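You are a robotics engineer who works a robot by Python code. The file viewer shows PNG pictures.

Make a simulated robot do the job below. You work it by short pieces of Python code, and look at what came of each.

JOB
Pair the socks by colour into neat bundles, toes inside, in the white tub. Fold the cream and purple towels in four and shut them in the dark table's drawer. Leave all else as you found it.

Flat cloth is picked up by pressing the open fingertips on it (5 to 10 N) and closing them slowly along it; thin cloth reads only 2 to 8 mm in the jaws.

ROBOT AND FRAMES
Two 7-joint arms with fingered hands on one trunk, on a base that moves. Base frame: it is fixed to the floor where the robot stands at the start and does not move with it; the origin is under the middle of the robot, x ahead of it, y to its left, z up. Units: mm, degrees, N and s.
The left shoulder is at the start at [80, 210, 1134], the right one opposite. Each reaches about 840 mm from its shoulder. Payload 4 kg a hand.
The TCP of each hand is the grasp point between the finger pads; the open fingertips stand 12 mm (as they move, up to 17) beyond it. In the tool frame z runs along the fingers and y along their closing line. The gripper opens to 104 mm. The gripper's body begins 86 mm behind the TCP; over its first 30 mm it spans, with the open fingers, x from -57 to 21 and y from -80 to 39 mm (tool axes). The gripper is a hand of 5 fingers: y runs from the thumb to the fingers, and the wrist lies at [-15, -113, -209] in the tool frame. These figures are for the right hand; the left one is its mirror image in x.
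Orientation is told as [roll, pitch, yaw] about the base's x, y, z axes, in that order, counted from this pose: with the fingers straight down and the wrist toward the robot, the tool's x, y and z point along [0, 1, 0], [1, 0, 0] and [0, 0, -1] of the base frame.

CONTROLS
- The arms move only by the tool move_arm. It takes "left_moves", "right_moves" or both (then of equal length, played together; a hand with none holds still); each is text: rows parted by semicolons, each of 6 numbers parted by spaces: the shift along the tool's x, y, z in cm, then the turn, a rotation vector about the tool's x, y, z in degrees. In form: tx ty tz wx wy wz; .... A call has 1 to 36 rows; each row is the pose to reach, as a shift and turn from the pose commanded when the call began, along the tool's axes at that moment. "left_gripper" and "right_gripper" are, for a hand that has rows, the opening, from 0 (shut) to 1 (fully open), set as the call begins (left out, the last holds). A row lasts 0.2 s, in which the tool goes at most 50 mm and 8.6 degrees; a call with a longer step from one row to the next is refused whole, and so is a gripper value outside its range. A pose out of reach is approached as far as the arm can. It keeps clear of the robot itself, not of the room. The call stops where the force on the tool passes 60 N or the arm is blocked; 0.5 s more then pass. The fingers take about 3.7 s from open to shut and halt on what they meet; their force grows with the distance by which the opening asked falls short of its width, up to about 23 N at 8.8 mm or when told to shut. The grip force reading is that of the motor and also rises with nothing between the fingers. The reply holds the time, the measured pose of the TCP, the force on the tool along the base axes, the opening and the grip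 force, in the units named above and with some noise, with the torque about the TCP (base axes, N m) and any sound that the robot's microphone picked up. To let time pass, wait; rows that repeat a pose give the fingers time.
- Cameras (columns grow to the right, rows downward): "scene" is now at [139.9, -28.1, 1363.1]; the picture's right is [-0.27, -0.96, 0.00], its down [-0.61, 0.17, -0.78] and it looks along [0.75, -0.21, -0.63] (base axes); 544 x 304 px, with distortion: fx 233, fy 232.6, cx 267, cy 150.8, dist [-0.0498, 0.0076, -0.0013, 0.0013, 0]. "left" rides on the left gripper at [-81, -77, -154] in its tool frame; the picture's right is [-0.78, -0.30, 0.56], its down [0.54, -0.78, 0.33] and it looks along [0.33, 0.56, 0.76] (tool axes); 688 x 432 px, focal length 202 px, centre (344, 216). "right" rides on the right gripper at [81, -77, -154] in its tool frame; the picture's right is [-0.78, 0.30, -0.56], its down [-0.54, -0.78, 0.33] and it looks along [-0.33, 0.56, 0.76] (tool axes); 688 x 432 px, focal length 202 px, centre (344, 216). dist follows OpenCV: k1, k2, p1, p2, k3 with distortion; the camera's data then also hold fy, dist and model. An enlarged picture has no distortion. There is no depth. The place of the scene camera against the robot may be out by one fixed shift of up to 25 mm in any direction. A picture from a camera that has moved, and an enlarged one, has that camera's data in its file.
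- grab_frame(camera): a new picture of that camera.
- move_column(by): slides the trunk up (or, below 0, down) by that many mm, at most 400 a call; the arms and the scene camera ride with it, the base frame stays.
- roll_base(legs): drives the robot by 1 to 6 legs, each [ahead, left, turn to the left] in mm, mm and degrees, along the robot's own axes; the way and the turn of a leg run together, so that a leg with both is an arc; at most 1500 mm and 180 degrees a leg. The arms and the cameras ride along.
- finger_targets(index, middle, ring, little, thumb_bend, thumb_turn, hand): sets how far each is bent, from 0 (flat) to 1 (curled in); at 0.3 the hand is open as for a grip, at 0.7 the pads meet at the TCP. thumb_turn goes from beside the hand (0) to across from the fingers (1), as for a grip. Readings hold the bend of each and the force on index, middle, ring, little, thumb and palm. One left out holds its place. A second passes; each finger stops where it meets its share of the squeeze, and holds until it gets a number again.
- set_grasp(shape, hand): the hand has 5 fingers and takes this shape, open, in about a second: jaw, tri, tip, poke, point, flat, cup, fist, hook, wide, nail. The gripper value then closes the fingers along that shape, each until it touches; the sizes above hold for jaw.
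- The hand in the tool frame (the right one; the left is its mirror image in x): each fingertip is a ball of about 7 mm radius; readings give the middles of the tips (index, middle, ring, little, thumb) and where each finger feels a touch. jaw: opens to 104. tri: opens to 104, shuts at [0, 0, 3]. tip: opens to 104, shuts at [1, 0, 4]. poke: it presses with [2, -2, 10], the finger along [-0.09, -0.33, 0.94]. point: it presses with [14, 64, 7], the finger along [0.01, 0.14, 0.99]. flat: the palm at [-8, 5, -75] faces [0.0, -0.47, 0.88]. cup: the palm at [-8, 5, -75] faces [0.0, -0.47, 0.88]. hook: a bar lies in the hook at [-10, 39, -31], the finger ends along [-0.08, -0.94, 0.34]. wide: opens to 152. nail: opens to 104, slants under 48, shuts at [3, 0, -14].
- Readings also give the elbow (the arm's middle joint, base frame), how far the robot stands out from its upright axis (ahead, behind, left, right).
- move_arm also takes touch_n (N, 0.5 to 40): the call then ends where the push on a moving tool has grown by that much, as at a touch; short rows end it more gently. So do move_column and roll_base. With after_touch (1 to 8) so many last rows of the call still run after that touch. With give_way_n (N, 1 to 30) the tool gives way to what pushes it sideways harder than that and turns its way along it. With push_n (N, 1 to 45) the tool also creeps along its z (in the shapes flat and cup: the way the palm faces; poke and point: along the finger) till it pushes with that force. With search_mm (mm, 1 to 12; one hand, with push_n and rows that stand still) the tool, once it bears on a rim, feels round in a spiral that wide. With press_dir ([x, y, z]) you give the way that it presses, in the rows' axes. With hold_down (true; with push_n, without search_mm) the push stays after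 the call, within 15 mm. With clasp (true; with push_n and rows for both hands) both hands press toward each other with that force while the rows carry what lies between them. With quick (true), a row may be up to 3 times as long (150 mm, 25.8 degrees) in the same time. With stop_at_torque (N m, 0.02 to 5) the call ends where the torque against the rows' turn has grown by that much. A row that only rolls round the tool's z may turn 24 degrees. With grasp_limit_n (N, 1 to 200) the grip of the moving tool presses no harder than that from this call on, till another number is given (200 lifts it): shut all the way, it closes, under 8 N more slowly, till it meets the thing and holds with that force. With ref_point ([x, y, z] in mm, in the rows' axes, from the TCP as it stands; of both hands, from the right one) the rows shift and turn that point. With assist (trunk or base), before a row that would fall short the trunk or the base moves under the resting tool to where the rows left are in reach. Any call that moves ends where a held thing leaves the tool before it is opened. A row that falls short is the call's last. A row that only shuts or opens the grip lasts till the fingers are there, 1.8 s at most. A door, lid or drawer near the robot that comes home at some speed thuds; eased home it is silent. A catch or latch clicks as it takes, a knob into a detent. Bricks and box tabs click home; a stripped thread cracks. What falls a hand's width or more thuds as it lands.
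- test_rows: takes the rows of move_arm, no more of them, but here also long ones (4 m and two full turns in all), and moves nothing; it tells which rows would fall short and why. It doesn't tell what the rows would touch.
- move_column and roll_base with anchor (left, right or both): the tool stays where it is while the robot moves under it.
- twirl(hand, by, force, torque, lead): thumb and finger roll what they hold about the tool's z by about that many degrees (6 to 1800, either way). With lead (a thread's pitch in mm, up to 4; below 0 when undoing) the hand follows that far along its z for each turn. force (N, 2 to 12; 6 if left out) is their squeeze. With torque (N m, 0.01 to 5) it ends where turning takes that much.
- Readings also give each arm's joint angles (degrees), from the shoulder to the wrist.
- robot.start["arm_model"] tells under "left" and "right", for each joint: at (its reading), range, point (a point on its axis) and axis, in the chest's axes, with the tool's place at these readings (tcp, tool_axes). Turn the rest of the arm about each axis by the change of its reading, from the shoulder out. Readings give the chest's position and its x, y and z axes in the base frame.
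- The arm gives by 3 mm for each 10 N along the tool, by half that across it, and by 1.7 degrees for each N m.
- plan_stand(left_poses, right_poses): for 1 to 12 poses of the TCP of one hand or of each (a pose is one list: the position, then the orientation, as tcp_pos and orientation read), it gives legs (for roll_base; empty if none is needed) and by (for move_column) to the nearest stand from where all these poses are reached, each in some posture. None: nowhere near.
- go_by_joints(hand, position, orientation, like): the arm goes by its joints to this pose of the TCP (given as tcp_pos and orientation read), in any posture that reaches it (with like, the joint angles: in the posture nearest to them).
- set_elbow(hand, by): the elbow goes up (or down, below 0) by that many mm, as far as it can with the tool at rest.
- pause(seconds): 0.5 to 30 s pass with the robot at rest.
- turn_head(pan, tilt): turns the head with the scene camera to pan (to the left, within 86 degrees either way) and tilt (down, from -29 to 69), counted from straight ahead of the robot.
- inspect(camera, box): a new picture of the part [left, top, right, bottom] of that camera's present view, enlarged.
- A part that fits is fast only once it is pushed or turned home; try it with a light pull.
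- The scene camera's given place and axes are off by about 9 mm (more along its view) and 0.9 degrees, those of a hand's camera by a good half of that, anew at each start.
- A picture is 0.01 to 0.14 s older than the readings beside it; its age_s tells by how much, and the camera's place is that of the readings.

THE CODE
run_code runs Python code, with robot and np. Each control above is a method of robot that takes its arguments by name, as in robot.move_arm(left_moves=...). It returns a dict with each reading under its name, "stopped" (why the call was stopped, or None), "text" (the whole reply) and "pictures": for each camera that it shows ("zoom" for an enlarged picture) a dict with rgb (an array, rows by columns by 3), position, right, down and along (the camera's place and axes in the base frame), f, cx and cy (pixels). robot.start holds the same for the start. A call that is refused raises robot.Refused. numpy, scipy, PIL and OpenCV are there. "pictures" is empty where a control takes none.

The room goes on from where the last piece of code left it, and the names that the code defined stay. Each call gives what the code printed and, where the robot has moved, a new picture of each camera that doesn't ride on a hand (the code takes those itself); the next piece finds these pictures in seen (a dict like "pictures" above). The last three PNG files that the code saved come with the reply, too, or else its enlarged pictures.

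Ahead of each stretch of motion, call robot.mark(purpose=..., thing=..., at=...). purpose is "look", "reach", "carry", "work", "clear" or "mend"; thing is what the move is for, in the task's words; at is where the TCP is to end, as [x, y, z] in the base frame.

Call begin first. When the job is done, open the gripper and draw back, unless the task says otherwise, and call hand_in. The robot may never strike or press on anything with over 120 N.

Request:
begin()

```text
The code runs in /workdir/runs/start0.
time: 0.0
left_tcp_pos: [384.3, 185.2, 907.1]
left_orientation: [-0.1, 0.0, 0.0]
left_force: [0.0, 0.0, 0.0]
left_wrist_torque: [0.0, 0.0, 0.0]
left_gripper_width: 103.7
left_finger_force: 0.1
left_shape: jaw
left_bend: [0.3, 0.3, 0.3, 0.3, 0.3, 0.97]
left_finger forces: [0.1, 0.0, 0.1, 0.0, 0.0, 0.0]
left_fingertips: [[-6.2, 57.9, 2.9], [11.3, 59.1, 3.7], [27.5, 59.7, -0.3], [43.0, 57.6, -19.2], [-0.1, -58.8, 1.8]]
left_joint angles: [-69.6, 55.4, 80.3, 135.0, -39.1, -96.5, -46.9]
left_elbow: [147.0, -27.0, 960.0]
right_tcp_pos: [442.3, -214.4, 869.6]
right_orientation: [0.0, -0.1, 0.0]
right_force: [0.0, 0.0, 0.0]
right_wrist_torque: [0.0, 0.0, 0.0]
right_gripper_width: 103.7
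right_finger_force: 0.0
right_shape: jaw
right_bend: [0.3, 0.3, 0.3, 0.3, 0.3, 0.97]
right_finger forces: [0.1, 0.0, 0.0, 0.1, 0.1, 0.0]
right_fingertips: [[5.9, 57.7, 2.9], [-10.7, 59.1, 4.5], [-28.1, 59.7, 0.6], [-42.8, 56.8, -18.9], [0.2, -59.0, 1.6]]
right_joint angles: [0.5, 16.5, 4.9, 121.9, 2.1, -101.4, -4.6]
right_elbow: [146.0, -209.0, 840.0]
trunk travel left (down, up): [-509.0, 331.0]
robot x, y, heading: [0.1, -3.5, -0.1]
stands out: [520.0, 270.0, 300.0, 280.0]
chest position: [-0.8, 2.4, 1133.9]
chest axes: [[1.0, 0.0, 0.0008], [0.0, 1.0, -0.0021], [-0.0008, 0.0021, 1.0]]
head pan, tilt: [-15.6, 39.0]
at 0 s; pictures: scene
```

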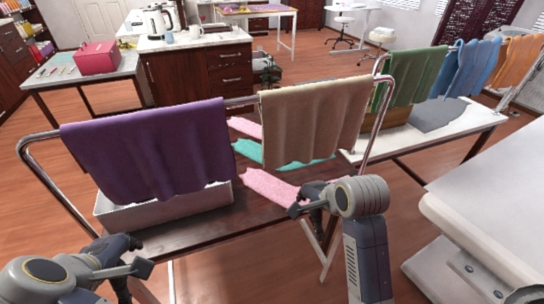

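```python
from PIL import Image
import json
print(robot.start.keys())
print({k:(v if k!='rgb' else v.shape) for k,v in robot.start['pictures']['scene'].items()})
print(robot.start['arm_model'])
def save(p,name,s=1):
    im=Image.fromarray(p['rgb'])
    if s!=1: im=im.resize((int(im.width*s),int(im.height*s)),Image.LANCZOS)
    im.save(name)
r=robot.grab_frame(camera='scene'); save(r['pictures']['scene'],'s0.png',2.5)
r=robot.grab_frame(camera='left'); save(r['pictures']['left'],'l0.png',1.5)
r=robot.grab_frame(camera='right'); save(r['pictures']['right'],'r0.png',1.5)
print(r['text'])
```

```text
dict_keys(['stopped', 'text', 'time', 'left_tcp_pos', 'left_orientation', 'left_force', 'left_wrist_torque', 'left_gripper_width', 'left_finger_force', 'left_shape', 'left_bend', 'left_finger forces', 'left_fingertips', 'left_joint angles', 'left_elbow', 'right_tcp_pos', 'right_orientation', 'right_force', 'right_wrist_torque', 'right_gripper_width', 'right_finger_force', 'right_shape', 'right_bend', 'right_finger forces', 'right_fingertips', 'right_joint angles', 'right_elbow', 'trunk travel left (down, up)', 'robot x, y, heading', 'stands out', 'chest position', 'chest axes', 'head pan, tilt', 'pictures', 'arm_model'])
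{'position': array([ 139.9,  -28.1, 1363.1]), 'right': array([-0.2687, -0.9632,  0.0018]), 'down': array([-0.6054,  0.1674, -0.7781]), 'along': array([ 0.7492, -0.2102, -0.6281]), 'f': 233.0, 'cx': 267.0, 'cy': 150.8, 'fy': 232.6, 'dist': array([-0.0498,  0.0076, -0.0013,  0.0013,  0.    ]), 'model': 'radial', 'age_s': 0.117, 'rgb': (304, 544, 3)}
{'left': {'at': [-69.62, 55.39, 80.32, 134.95, -39.08, -96.53, -46.9], 'range': [[-107.0, 107.0], [-66.0, 124.0], [-147.0, 147.0], [2.0, 147.0], [-164.0, 164.0], [-115.0, 115.0], [-172.0, 172.0]], 'point': [[80.9, 207.5, 70.1], [80.9, 207.6, 0.1], [106.6, 138.3, -51.2], [147.6, -28.5, -173.6], [175.6, 48.3, -119.5], [272.6, 195.9, -17.4], [314.6, 196.0, -73.4]], 'axis': [[0.0008, -0.0021, 1.0], [-0.9374, -0.3483, 0.0], [-0.2862, 0.7703, 0.5698], [0.038, -0.5851, 0.8101], [-0.4753, -0.7236, -0.5004], [0.5836, -0.685, 0.4361], [-0.6001, -0.0019, 0.7999]], 'slides': [False, False, False, False, False, False, False], 'tcp': [385.6, 181.4, -226.9], 'tool_axes': [[0.0007, 1.0, 0.0029], [1.0, -0.0007, -0.0022], [-0.0022, 0.0029, -1.0]]}, 'right': {'at': [0.5, 16.45, 4.94, 121.94, 2.14, -101.38, -4.57], 'range': [[-107.0, 107.0], [-66.0, 124.0], [-147.0, 147.0], [2.0, 147.0], [-164.0, 164.0], [-115.0, 115.0], [-172.0, 172.0]], 'point': [[80.9, -212.5, 69.2], [80.9, -212.4, -0.8], [106.3, -212.4, -87.1], [146.5, -210.6, -294.2], [195.0, -217.3, -209.2], [329.9, -233.7, -57.0], [372.1, -233.5, -112.9]], 'axis': [[-0.0008, 0.0021, -1.0], [-0.0087, -1.0, -0.0021], [0.2824, -0.0005, -0.9593], [-0.0913, -0.9955, -0.0264], [0.6609, -0.0804, 0.7461], [-0.0634, -0.9967, -0.0513], [0.6027, 0.0027, -0.798]], 'slides': [False, False, False, False, False, False, False], 'tcp': [443.6, -218.0, -266.1], 'tool_axes': [[-0.0001, 1.0, 0.0033], [1.0, 0.0001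, 0.0011], [0.0011, 0.0033, -1.0]]}}
taken
at 0 s; pictures: s0.png, l0.png, r0.png
```

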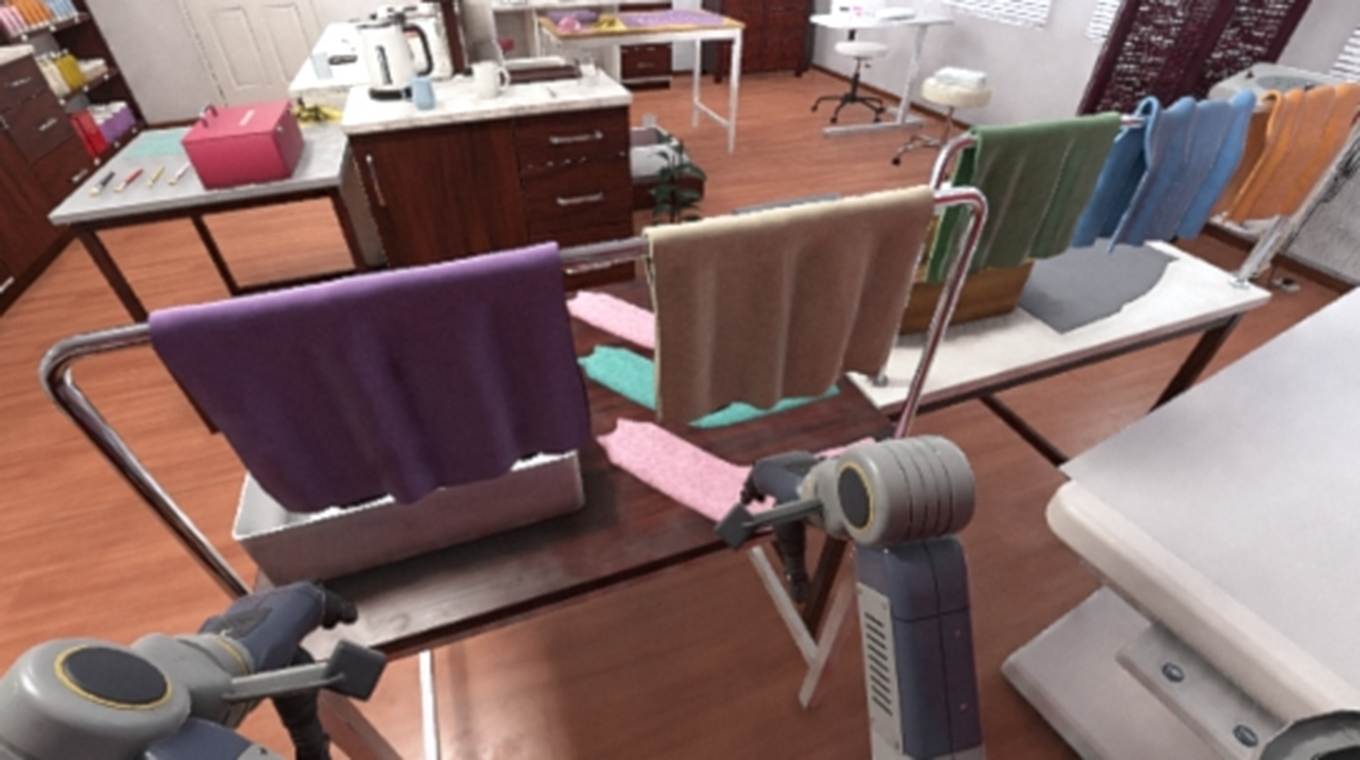

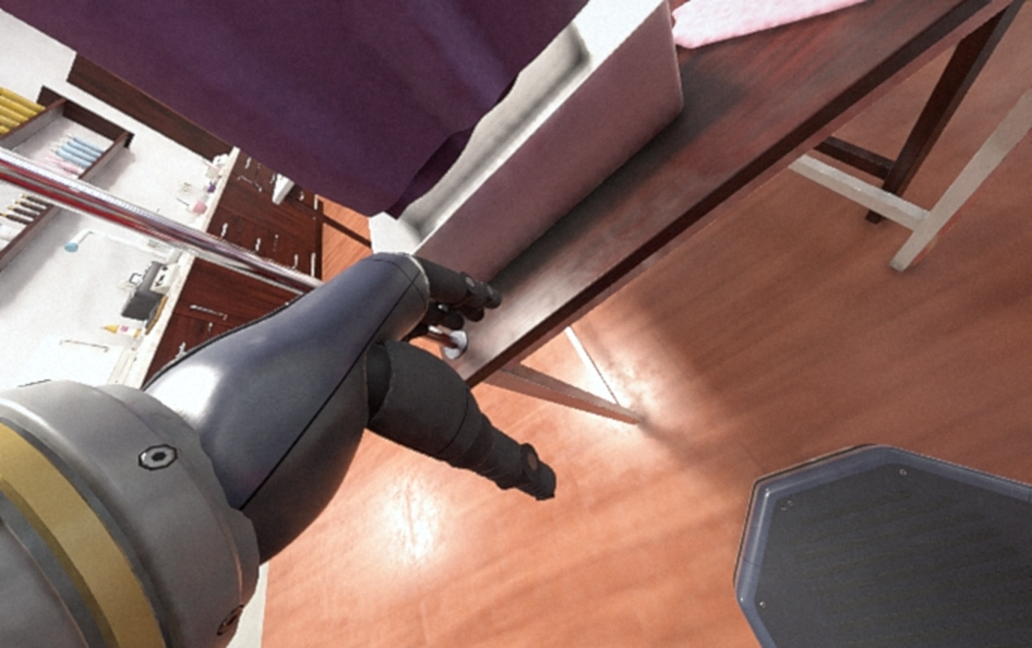

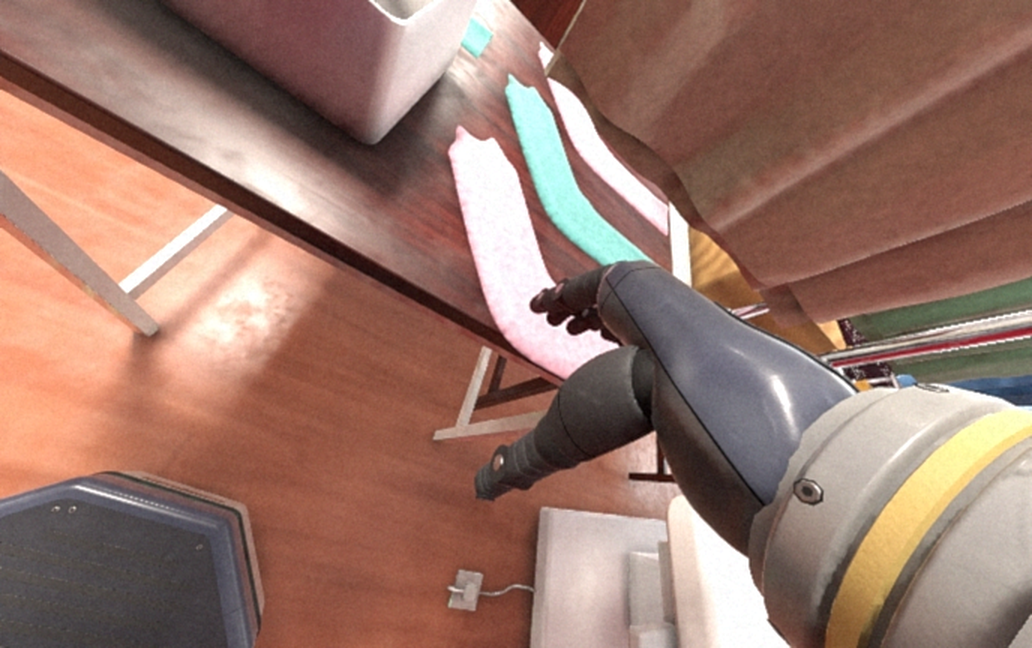

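```python
r=robot.inspect(camera='scene',box=[60,130,260,304]); save(r['pictures']['zoom'],'z1.png')
print({k:(v if k!='rgb' else v.shape) for k,v in r['pictures']['zoom'].items()})
r=robot.inspect(camera='scene',box=[200,60,420,220]); save(r['pictures']['zoom'],'z2.png')
r=robot.inspect(camera='scene',box=[340,0,544,170]); save(r['pictures']['zoom'],'z3.png')
```

```text
{'position': array([ 139.9,  -28.1, 1363.1]), 'right': array([-0.2687, -0.9632,  0.0018]), 'down': array([-0.6054,  0.1674, -0.7781]), 'along': array([ 0.7492, -0.2102, -0.6281]), 'f': 387.2, 'cx': 460.8, 'cy': 35.4, 'age_s': 0.117, 'rgb': (307, 544, 3)}
at 0 s; pictures: z1.png, z2.png, z3.png
```

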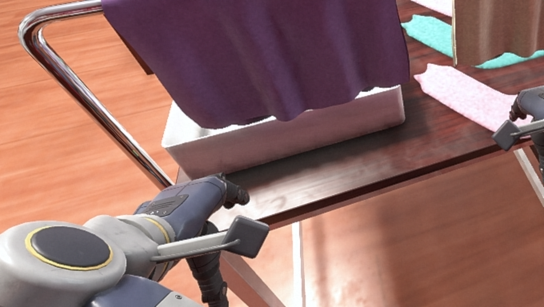

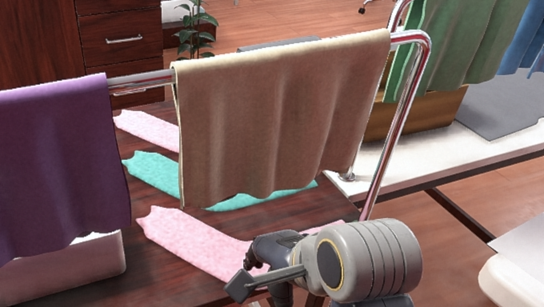

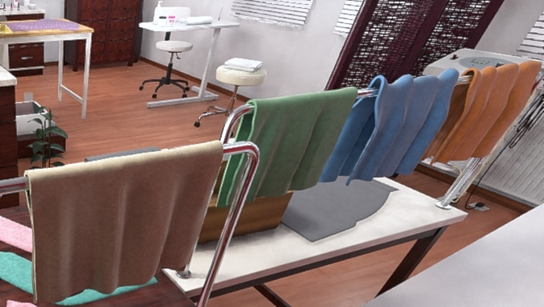

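```python
PICS={}
def keep(p,name,s=2.5):
    PICS[name]=p; save(p,name+'.png',s); return p
def shot(cam,name,s=None):
    p=robot.grab_frame(camera=cam)['pictures'][cam]
    return keep(p,name,s or (2.5 if cam=='scene' else 1.5))
PICS['s0']=robot.grab_frame(camera='scene')['pictures']['scene']
PICS['l0']=robot.grab_frame(camera='left')['pictures']['left']
PICS['r0']=robot.grab_frame(camera='right')['pictures']['right']
robot.mark(purpose='look',thing="the dark table's drawer",at=[384,185,907])
r=robot.turn_head(pan=50,tilt=35); print(r['text']); print(r['pictures'].keys())
shot('scene','s1')
r=robot.turn_head(pan=-65,tilt=35)
shot('scene','s2')
```

```text
time: 1.8
left_tcp_pos: [384.2, 185.0, 907.5]
left_orientation: [-0.1, 0.0, 0.0]
left_force: [0.1, 0.3, 0.3]
left_wrist_torque: [-0.03, 0.05, 0.02]
left_gripper_width: 103.7
left_finger_force: 0.0
left_shape: jaw
left_bend: [0.3, 0.3, 0.3, 0.3, 0.3, 0.97]
left_finger forces: [0.0, 0.1, 0.0, 0.0, 0.1, 0.0]
left_fingertips: [[-6.2, 57.9, 2.9], [11.3, 59.1, 3.7], [27.5, 59.7, -0.3], [43.0, 57.6, -19.2], [-0.1, -58.8, 1.8]]
left_joint angles: [-69.6, 55.4, 80.3, 135.0, -39.1, -96.6, -46.9]
left_elbow: [147.0, -27.0, 961.0]
right_tcp_pos: [442.3, -214.7, 869.5]
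right_orientation: [-0.1, -0.2, 0.0]
right_force: [0.0, -0.1, 0.1]
right_wrist_torque: [0.01, 0.01, 0.0]
right_gripper_width: 103.7
right_finger_force: 0.0
right_shape: jaw
right_bend: [0.3, 0.3, 0.3, 0.3, 0.3, 0.97]
right_finger forces: [0.1, 0.0, 0.0, 0.0, 0.1, 0.0]
right_fingertips: [[5.9, 57.7, 2.9], [-10.7, 59.1, 4.5], [-28.1, 59.7, 0.6], [-42.8, 56.8, -18.9], [0.2, -59.0, 1.6]]
right_joint angles: [0.5, 16.4, 4.9, 122.0, 2.1, -101.3, -4.6]
right_elbow: [146.0, -209.0, 840.0]
trunk travel left (down, up): [-509.0, 331.0]
robot x, y, heading: [0.0, -3.5, -0.1]
stands out: [520.0, 270.0, 300.0, 280.0]
chest position: [-0.8, 2.4, 1133.9]
chest axes: [[1.0, 0.0001, 0.0008], [-0.0001, 1.0, -0.0021], [-0.0008, 0.0021, 1.0]]
head pan, tilt: [50.0, 35.1]
dict_keys([])
at 4 s; pictures: scene, s1.png, s2.png
```

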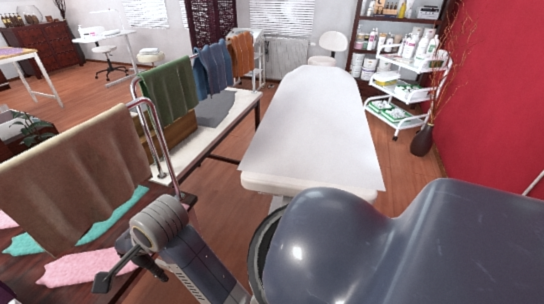

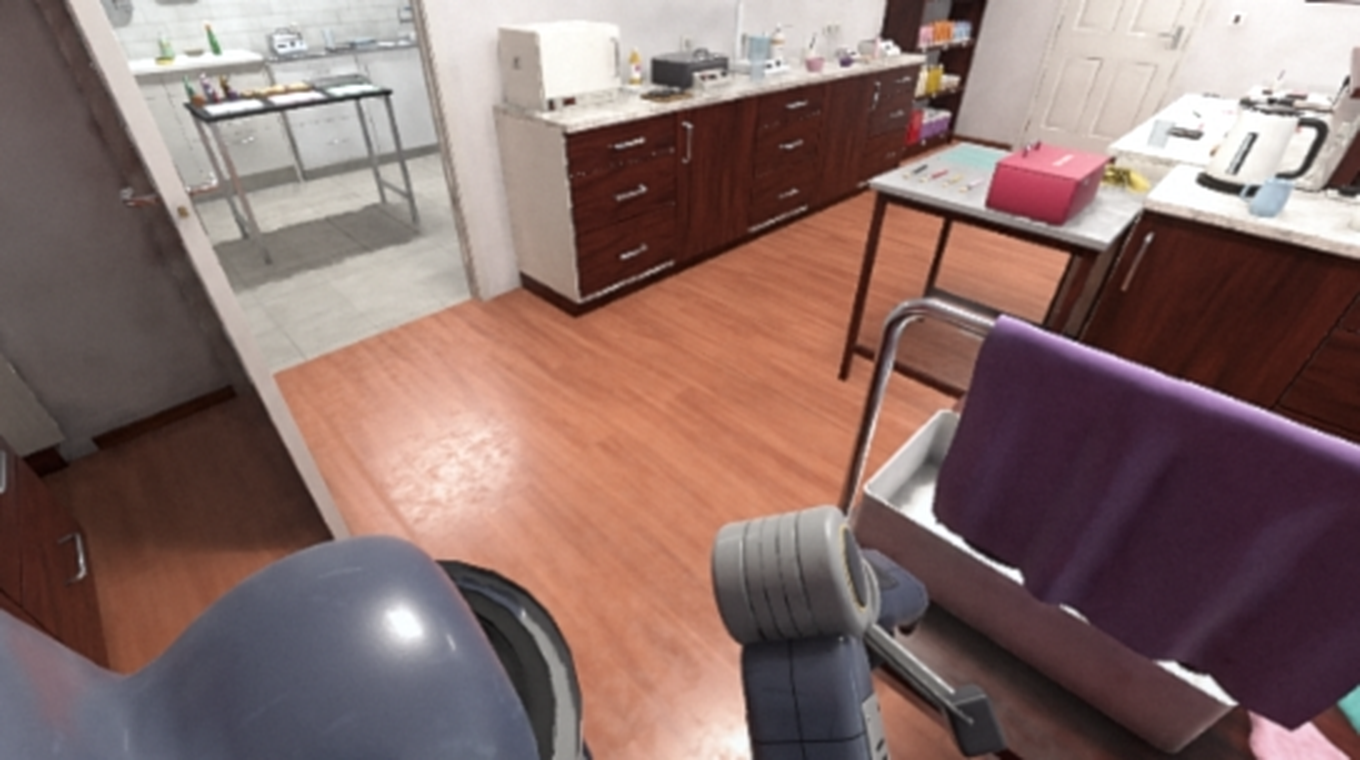

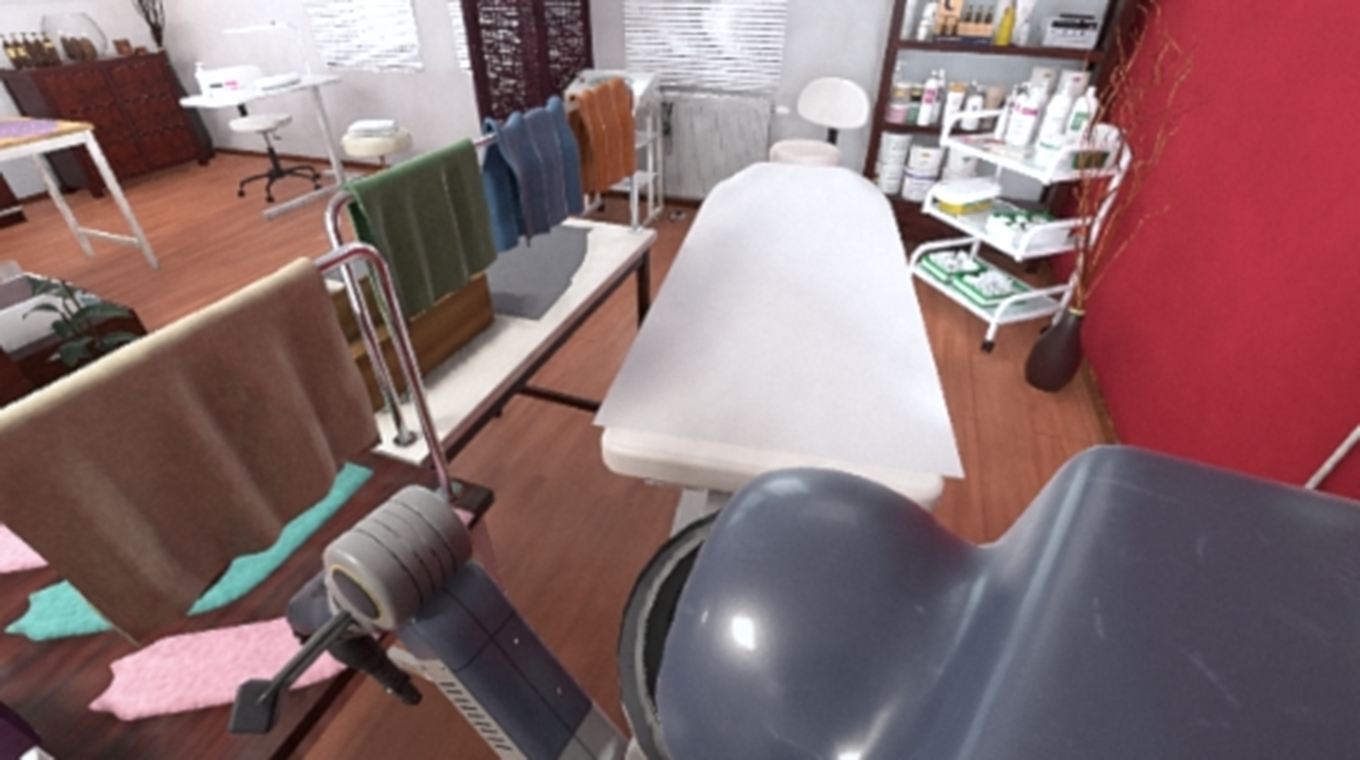

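```python
import cv2
def ray(p,u,v,s=1):
    u=(u+0.5)/s-0.5; v=(v+0.5)/s-0.5
    fx=p['f']; fy=p.get('fy',fx)
    if 'dist' in p:
        K=np.array([[fx,0,p['cx']],[0,fy,p['cy']],[0,0,1.]])
        xy=cv2.undistortPointsIter(np.array([[[u,v]]],float),K,np.array(p['dist'],float),None,None,(3,50,1e-9))[0,0]
    else: xy=np.array([(u-p['cx'])/fx,(v-p['cy'])/fy])
    d=np.array(p['along'])+xy[0]*np.array(p['right'])+xy[1]*np.array(p['down'])
    return np.array(p['position'],float),d/np.linalg.norm(d)
def onz(p,u,v,z,s=1):
    o,d=ray(p,u,v,s); return o+d*(z-o[2])/d[2]
def proj(p,X,s=1):
    X=np.atleast_2d(np.array(X,float))-np.array(p['position'])
    x=X@np.array(p['right']);y=X@np.array(p['down']);z=X@np.array(p['along'])
    x=x/z;y=y/z
    if 'dist' in p:
        k1,k2,p1,p2,k3=p['dist']; r2=x*x+y*y; c=1+k1*r2+k2*r2*r2+k3*r2**3
        x,y=x*c+2*p1*x*y+p2*(r2+2*x*x), y*c+p1*(r2+2*y*y)+2*p2*x*y
    u=p['f']*x+p['cx']; v=p.get('fy',p['f'])*y+p['cy']
    return np.stack([(u+.5)*s-.5,(v+.5)*s-.5],-1)
def tri(*rays):
    A=np.zeros((3,3));b=np.zeros(3)
    for o,d in rays:
        M=np.eye(3)-np.outer(d,d);A+=M;b+=M@o
    X=np.linalg.solve(A,b)
    return X,[round(float(np.linalg.norm(np.cross(X-o,d))),1) for o,d in rays]
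np.set_printoptions(precision=1,suppress=True,linewidth=160)
s0,l0,r0,s1,s2=[PICS[k] for k in ['s0','l0','r0','s1','s2']]
print('pink toe',tri(ray(s0,598,440,2.5),ray(r0,459,126,1.5)))
print('teal toe',tri(ray(s0,578,360,2.5),ray(r0,511,75,1.5)))
print('tub corner bottom',tri(ray(s0,584,508,2.5),ray(r0,372,144,1.5),ray(l0,683,108,1.5)))
print('tub corner top',tri(ray(s0,577,450,2.5),ray(r0,405,22,1.5)))
for n,(u,v) in dict(leg=(805,706),plant=(680,230),cnt=(632,292)).items(): print(n,onz(s0,u,v,0,2.5))
for n,(u,v) in dict(cab=(577,316),cabfar=(900,170),door=(480,298),doorl=(275,374),tleg=(843,378),tleg2=(960,410),dooropen=(350,540)).items(): print(n,onz(s1,u,v,0,2.5))
```

```text
pink toe (array([683.9, -83.8, 820.1]), [2.8, 2.8])
teal toe (array([874.2, -85. , 812.3]), [3.4, 3.4])
tub corner bottom (array([593.4, -44.1, 807.4]), [6.8, 3.0, 4.4])
tub corner top (array([580.5, -49.8, 913.5]), [2.9, 2.9])
leg [ 566.  -463.7    0. ]
plant [2986.8 -891.2    0. ]
cnt [2410.9 -492.4    0. ]
cab [1354.7 2262.7    0. ]
cabfar [4852.8 2676.8    0. ]
door [1076.1 2743.5    0. ]
doorl [ 102. 2666.    0.]
tleg [1908.4 1122.7    0. ]
tleg2 [2078.4  701.7    0. ]
dooropen [  94.7 1546.7    0. ]
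at 4 s; pictures: none, as the robot has not moved
```

```python
from PIL import ImageDraw
def ortho(p,z,x0,x1,y0,y1,res=2.0,grid=100,name=None):
    xs=np.arange(x1,x0,-res); ys=np.arange(y1,y0,-res)
    X,Y=np.meshgrid(xs,ys,indexing='ij')
    P=np.stack([X.ravel(),Y.ravel(),np.full(X.size,z)],-1)
    uv=proj(p,P).reshape(*X.shape,2).astype(np.float32)
    D=P-np.array(p['position']); zz=D@np.array(p['along']); 
    bad=(zz<0.35*np.linalg.norm(D,axis=1)).reshape(X.shape)
    im=cv2.remap(p['rgb'],uv[...,0],uv[...,1],cv2.INTER_CUBIC); im[bad]=0
    im=Image.fromarray(im); d=ImageDraw.Draw(im,'RGBA')
    if grid:
        for x in np.arange(np.ceil(x0/grid)*grid,x1,grid):
            r=(x1-x)/res; d.line([(0,r),(im.width,r)],fill=(255,255,0,90)); d.text((2,r),str(int(x)),fill=(255,255,0))
        for y in np.arange(np.ceil(y0/grid)*grid,y1,grid):
            c=(y1-y)/res; d.line([(c,0),(c,im.height)],fill=(255,255,0,90)); d.text((c+2,2),str(int(y)),fill=(255,255,0))
    if name: im.save(name)
    return im
ortho(s0,812,300,1600,-900,700,1.5,100,'o1.png')
ortho(s1,0,-500,3500,-500,3000,4,500,'o2.png')
ortho(s0,0,-500,3500,-2000,2000,4,500,'o3.png')
```

```text
at 4 s; pictures: o1.png, o2.png, o3.png
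```

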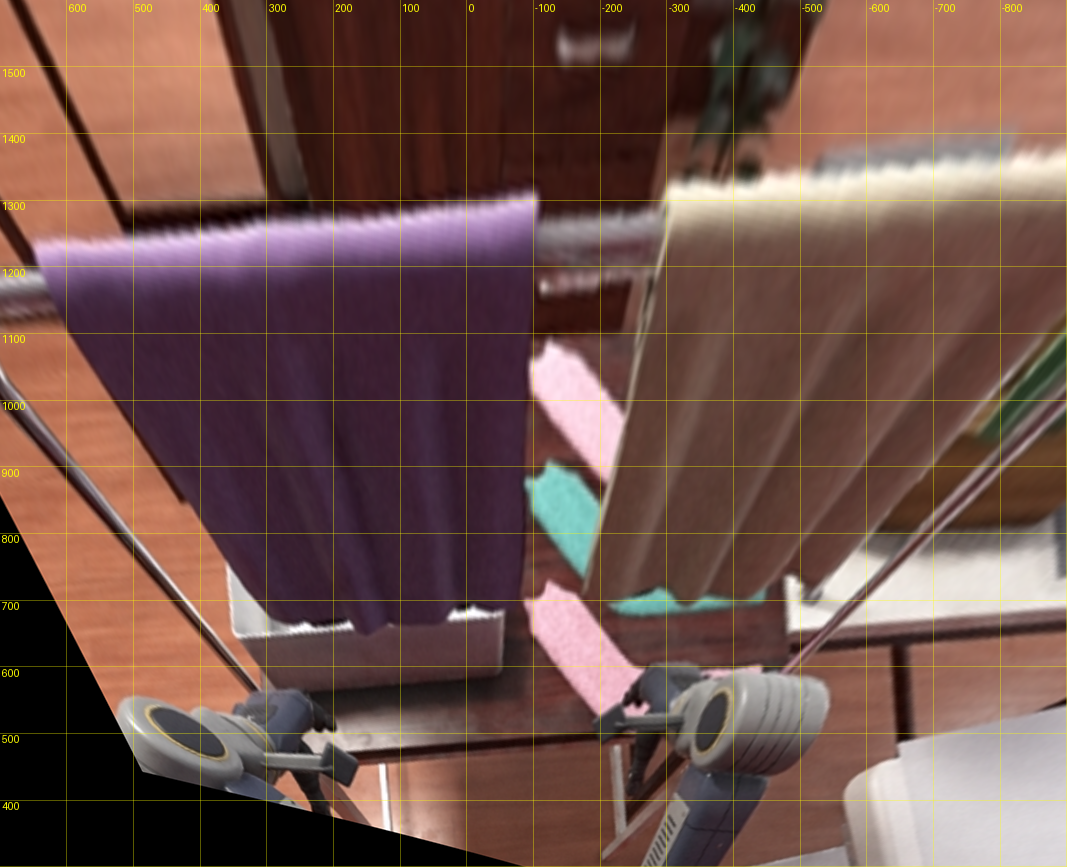

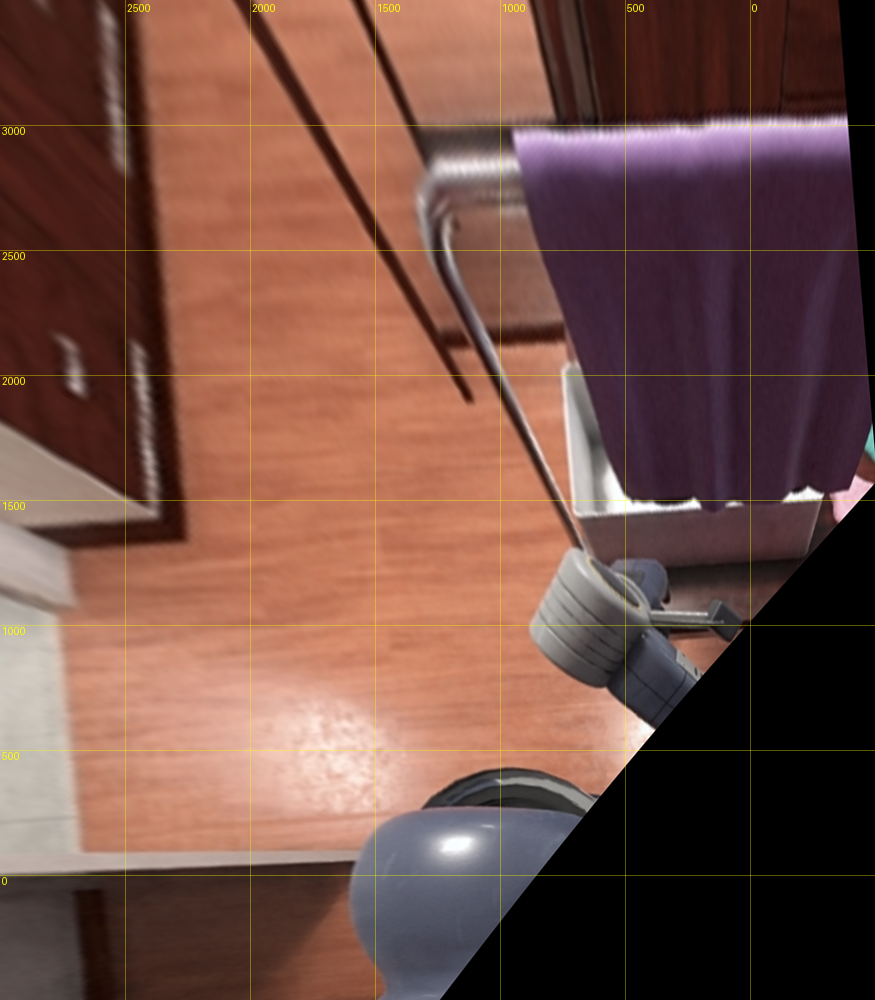

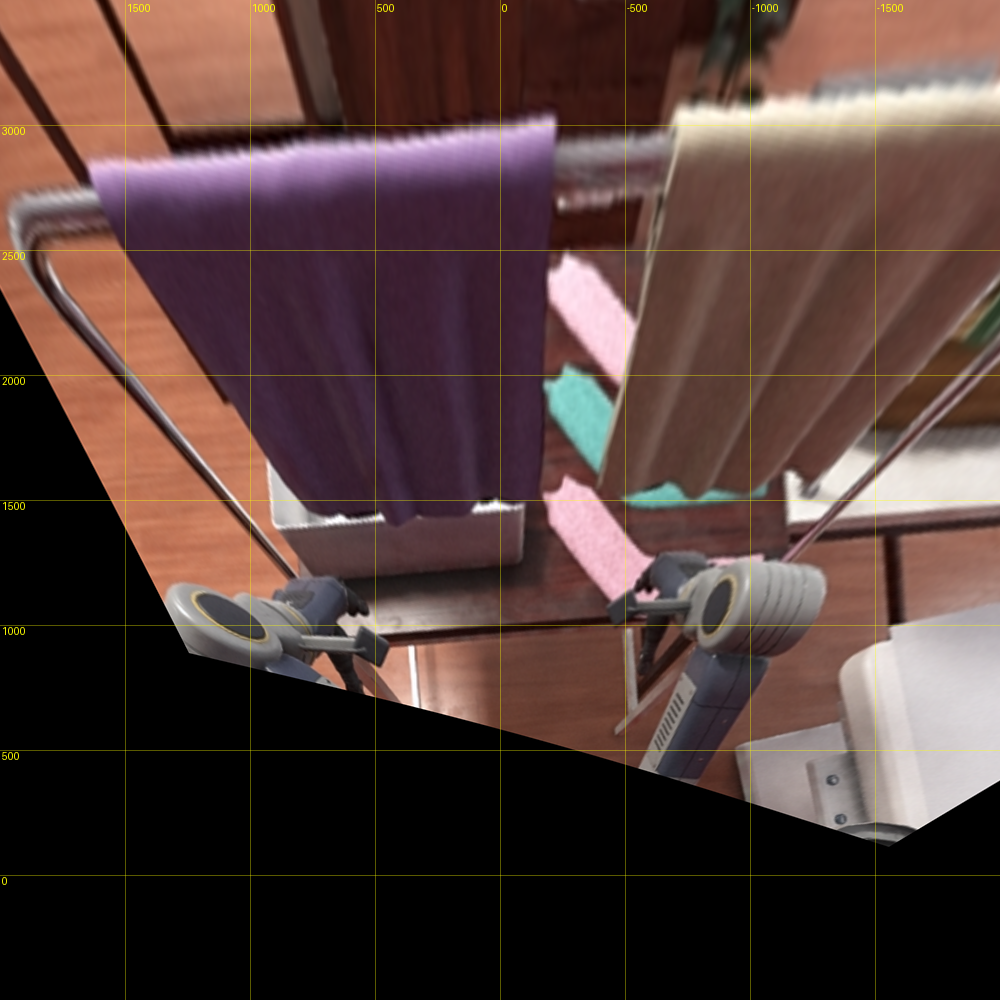

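```python
for n,(u,v) in dict(wall1=(1090,350),wall2=(1120,440),vase=(1052,390),bed=(603,440)).items(): print(n,onz(s2,u,v,0,2.5))
for n,(u,v) in dict(cab=(108,660),cab2=(60,490),sk=(95,445),sk2=(235,395)).items(): print(n,onz(s1,u,v,0,2.5))
print('tabletop corner', onz(s1,868,182,800,2.5), onz(s1,1105,250,800,2.5))
print('post', tri(ray(s0,48,372,2.5),ray(s1,893,318,2.5)))
print('purple L', tri(ray(s0,152,313,2.5),ray(s1,1001,316,2.5)))
print(onz(l0,455,345,812,1.5),onz(l0,470,380,812,1.5))
```

```text
wall1 [ -728.3 -2883.1     0. ]
wall2 [ -754.1 -2215.7     0. ]
vase [ -543.3 -2460.2     0. ]
bed [  953.6 -1433.3     0. ]
cab [-505.7 1539.3    0. ]
cab2 [-622.8 2382.7    0. ]
sk [-524.9 2594.3    0. ]
sk2 [ -58.6 2606.4    0. ]
tabletop corner [1865.6 1156.3  800. ] [1858.1  431.   800. ]
post (array([ 549.3,  310.9, 1120. ]), [1.5, 1.5])
purple L (array([ 552.2,  227. , 1154.9]), [0.5, 0.5])
[515.7 299.8 812. ] [461.9 290.3 812. ]
at 4 s; pictures: none, as the robot has not moved
```

```python
def brief(r,hands=('left','right')):
    print('t',r['time'],'stopped:',r['stopped'],'base',r['robot x, y, heading'],'chest z',r['chest position'][2])
    for h in hands:
        print(' ',h,r[h+'_tcp_pos'],r[h+'_orientation'],'F',r[h+'_force'],'w',r[h+'_gripper_width'],'gf',r[h+'_finger_force'],'ff',r[h+'_finger forces'])
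    ex=[l for l in r['text'].split('\n') if not (l.startswith('left_') or l.startswith('right_') or l.split(':')[0] in ('time','trunk travel left (down, up)','robot x, y, heading','stands out','chest position','chest axes','head pan, tilt'))]
    if ex: print('  >>',' | '.join(ex))
    global R; R=r
robot.mark(purpose='reach',thing="the dark table's working side",at=[500,600,907])
r=robot.roll_base(legs=[[-130,350,0],[0,470,-45]]); brief(r)
r=robot.turn_head(pan=0,tilt=35)
shot('scene','s3')
```

```text
t 10.6 stopped: stopped in leg 1: the robot was blocked (the scanner: something stands in the base's way); the commanded pose is now the measured one base [-103.5, 292.7, 0.2] chest z 1133.5
  left [280.7, 474.6, 906.7] [0.0, 0.1, 0.1] F [0.0, 1.3, 0.2] w 103.7 gf 0.1 ff [0.0, 0.0, 0.0, 0.0, 0.0, 0.1]
  right [339.5, 75.2, 868.0] [0.0, -0.1, 0.1] F [-0.1, 0.5, -0.5] w 103.7 gf 0.0 ff [0.0, 0.0, 0.0, 0.0, 0.1, 0.0]
  >> stops so far: 1 | stopped in leg 1: the robot was blocked (the scanner: something stands in the base's way); the commanded pose is now the measured one
at 12 s; pictures: scene, s3.png
```

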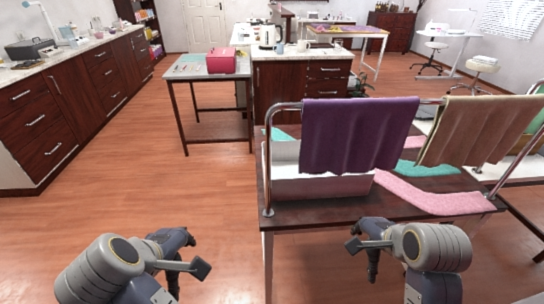

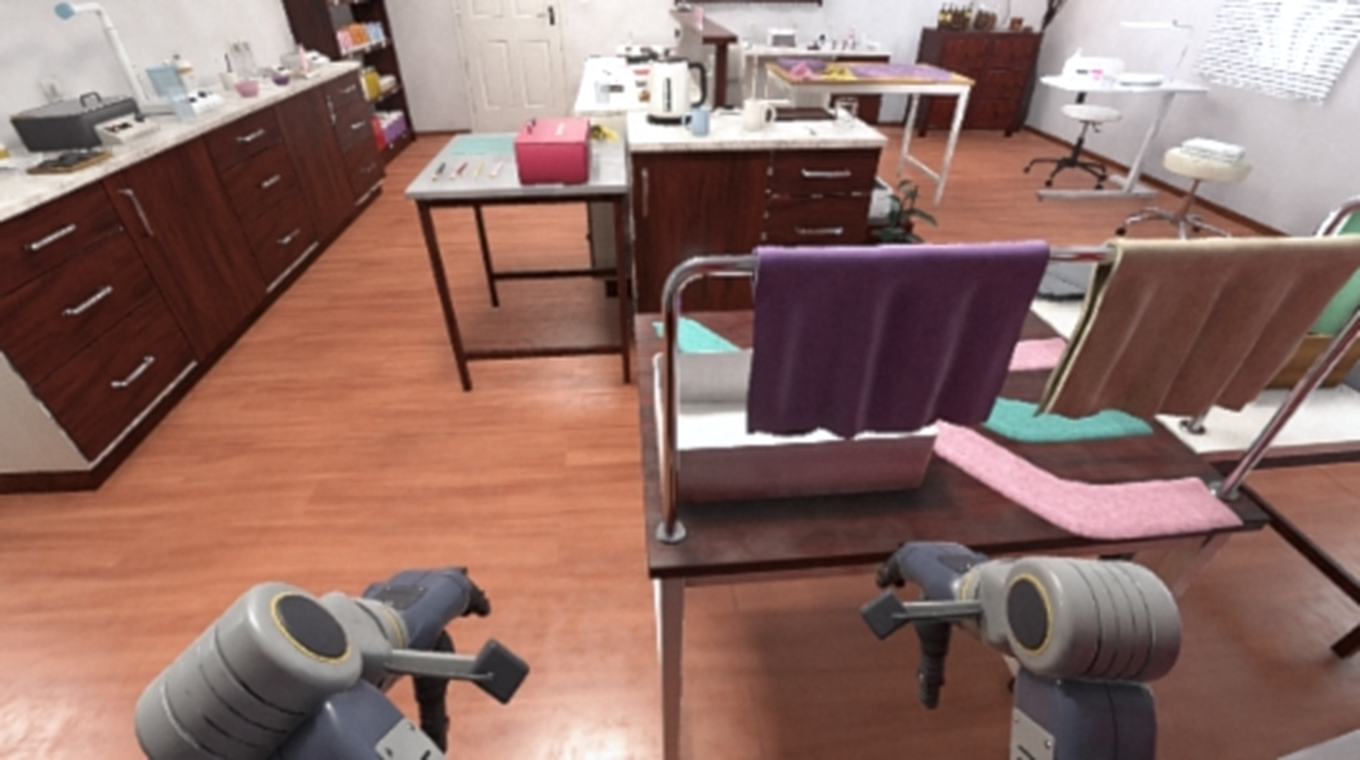

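```python
robot.mark(purpose='look',thing="the way round the dark table",at=R['left_tcp_pos'])
r=robot.turn_head(pan=86,tilt=45)
shot('scene','s4'); shot('left','l4'); shot('right','r4')
```

```text
at 14 s; pictures: scene, s4.png, l4.png, r4.png
```

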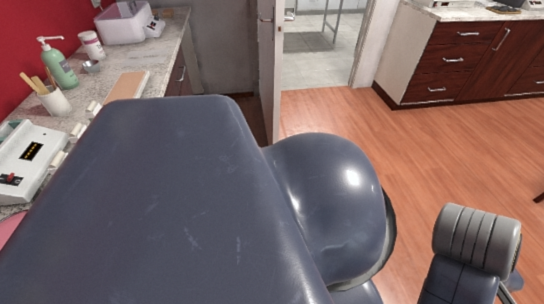

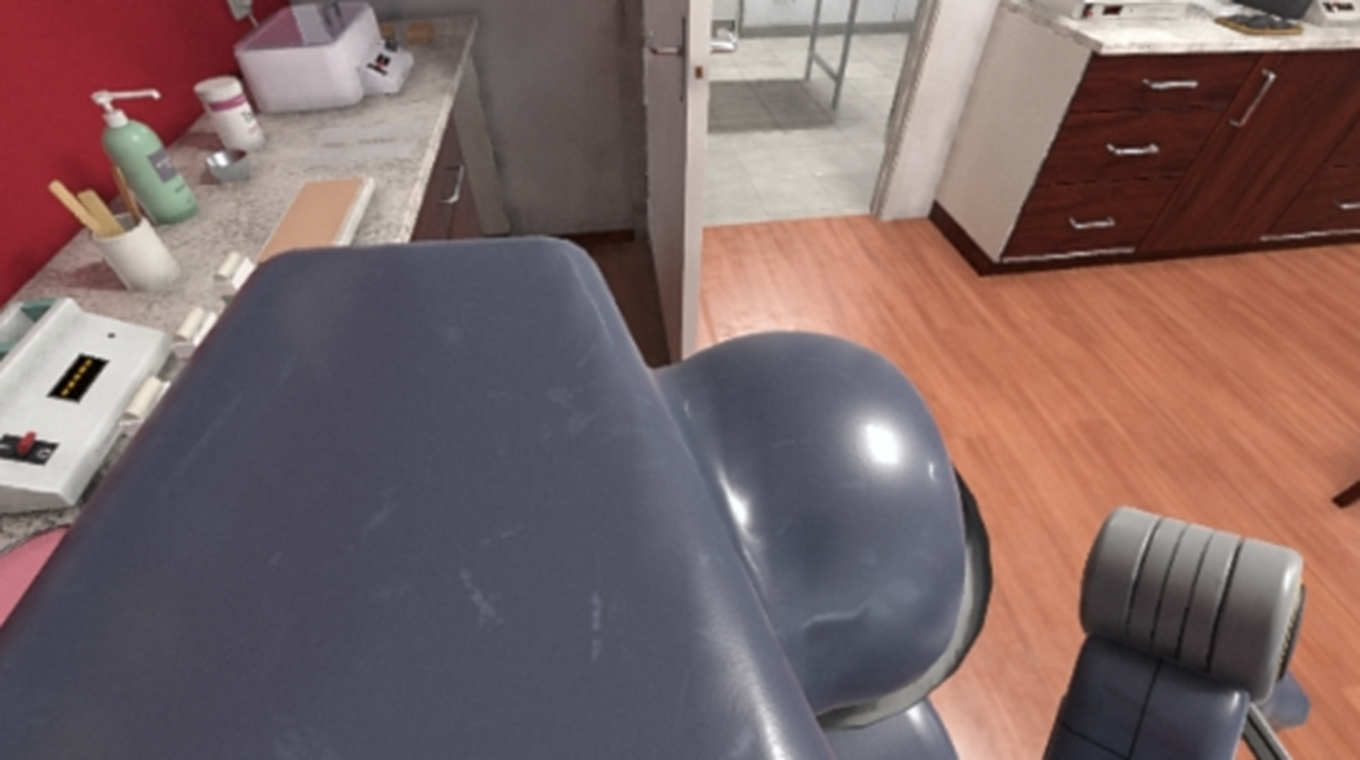

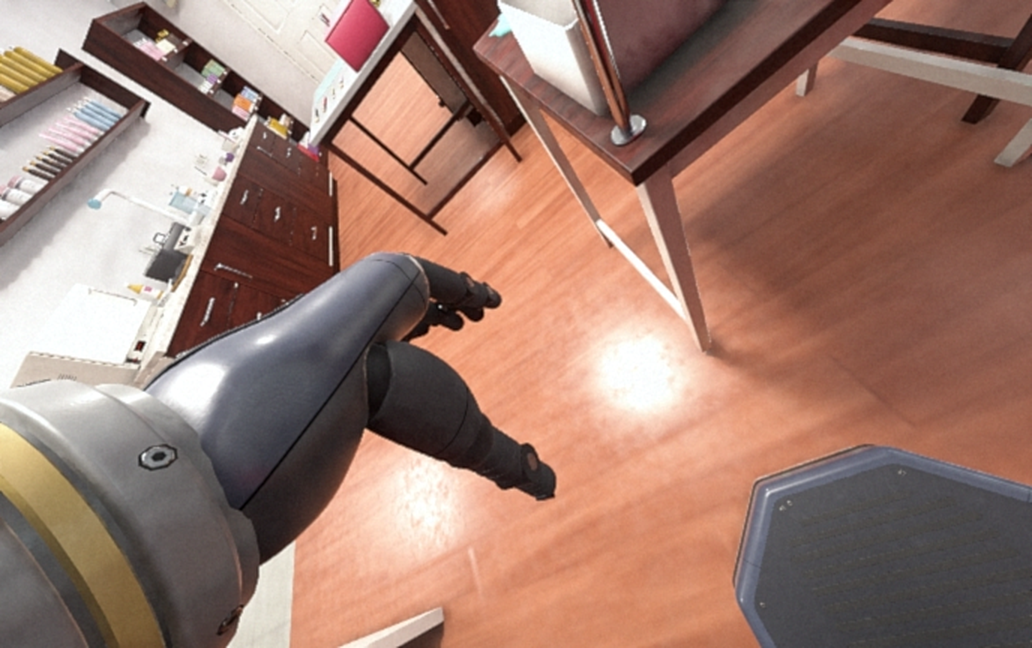

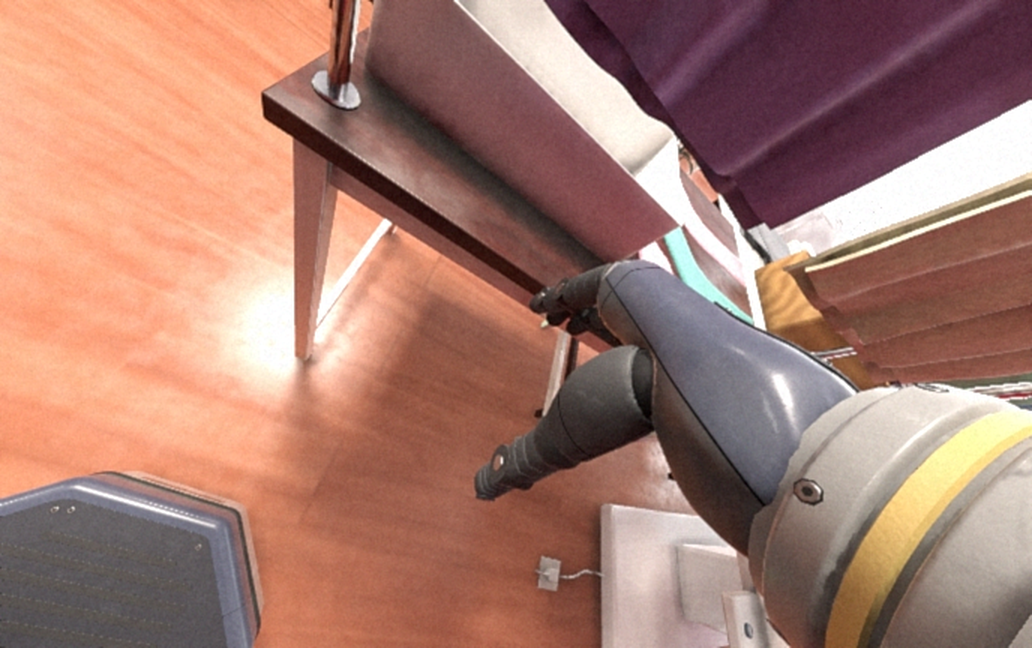

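```python
print('counter edge', onz(PICS['s4'],420,210,880,2.5), onz(PICS['s4'],475,30,880,2.5), 'door', onz(PICS['l4'],443,615,0,1.5))
robot.mark(purpose='reach',thing="the dark table's working side",at=[640,850,907])
r=robot.roll_base(legs=[[35,390,0],[190,380,-45]]); brief(r)
r=robot.turn_head(pan=0,tilt=35)
shot('scene','s5')
```

```text
counter edge [-414.8 1288.3  880. ] [-517.8 2402.3  880. ] door [  69.2 1552.3    0. ]
t 19.4 stopped: None base [253.2, 941.2, -45.3] chest z 1133.8
  left [653.1, 796.7, 906.5] [-0.1, 0.1, -45.4] F [0.3, -0.1, -0.5] w 103.7 gf 0.1 ff [0.0, 0.0, 0.0, 0.0, 0.0, 0.0]
  right [409.6, 474.4, 868.5] [-0.1, -0.1, -45.3] F [0.0, -0.4, -0.1] w 103.7 gf 0.1 ff [0.1, 0.0, 0.1, 0.1, 0.0, 0.0]
  >> stops so far: 1
at 21 s; pictures: scene, s5.png
```

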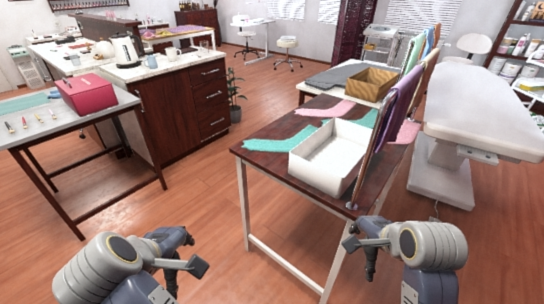

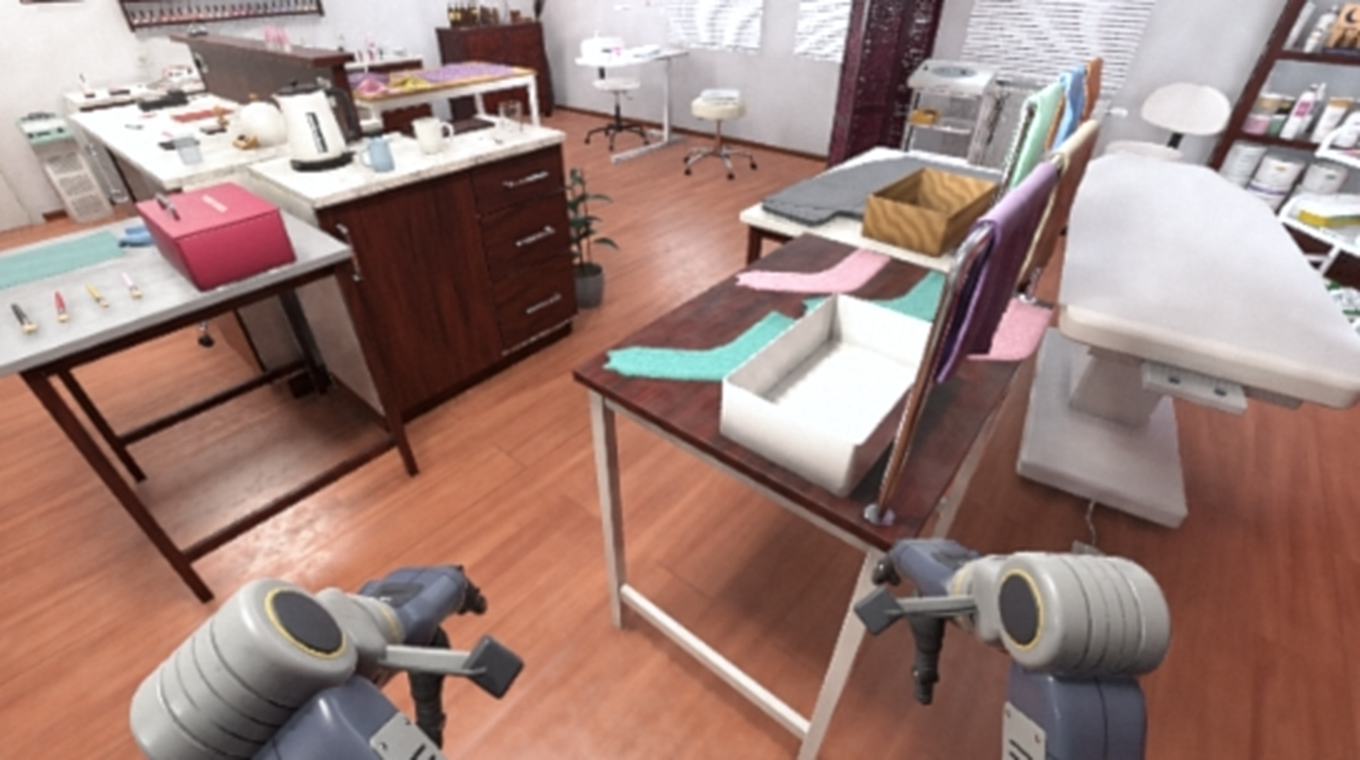

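```python
s3,s5=PICS['s3'],PICS['s5']
print('far-left corner',tri(ray(s3,636,315,2.5),ray(s5,573,371,2.5)))
print('other table corner',tri(ray(s3,626,190,2.5),ray(s5,352,251,2.5)))
print('other leg',onz(s5,414,474,0,2.5),onz(s5,207,600,0,2.5),onz(s3,627,383,0,2.5),onz(s3,467,389,0,2.5))
print('counter',onz(s5,405,420,0,2.5),onz(s5,572,333,0,2.5),'plant',onz(s5,590,307,0,2.5))
print('table legs',onz(s5,618,628,0,2.5))
print('corners',onz(s5,573,371,812,2.5),onz(s5,810,233,812,2.5),onz(s5,741,214,812,2.5))
ortho(s5,812,300,1600,-900,700,1.5,100,'o1.png')
r=robot.inspect(camera='scene',box=[215,60,435,220]); keep(r['pictures']['zoom'],'z5',2)
```

```text
far-left corner (array([1056.9,  358.6,  805.7]), [3.7, 3.7])
other table corner (array([1859.6,  428.2,  808.4]), [0.1, 0.1])
other leg [1933.5  442.5    0. ] [1875.4 1076.3    0. ] [1953.1  463.5    0. ] [1909.6 1102.6    0. ]
counter [2228.9  335.8    0. ] [2287.5 -495.8    0. ] plant [2424.3 -713.     0. ]
table legs [1034.5  328.6    0. ]
corners [1043.7  367.4  812. ] [1111.7 -454.2  812. ] [1327.9 -439.   812. ]
at 21 s; pictures: o1.png, z5.png
```

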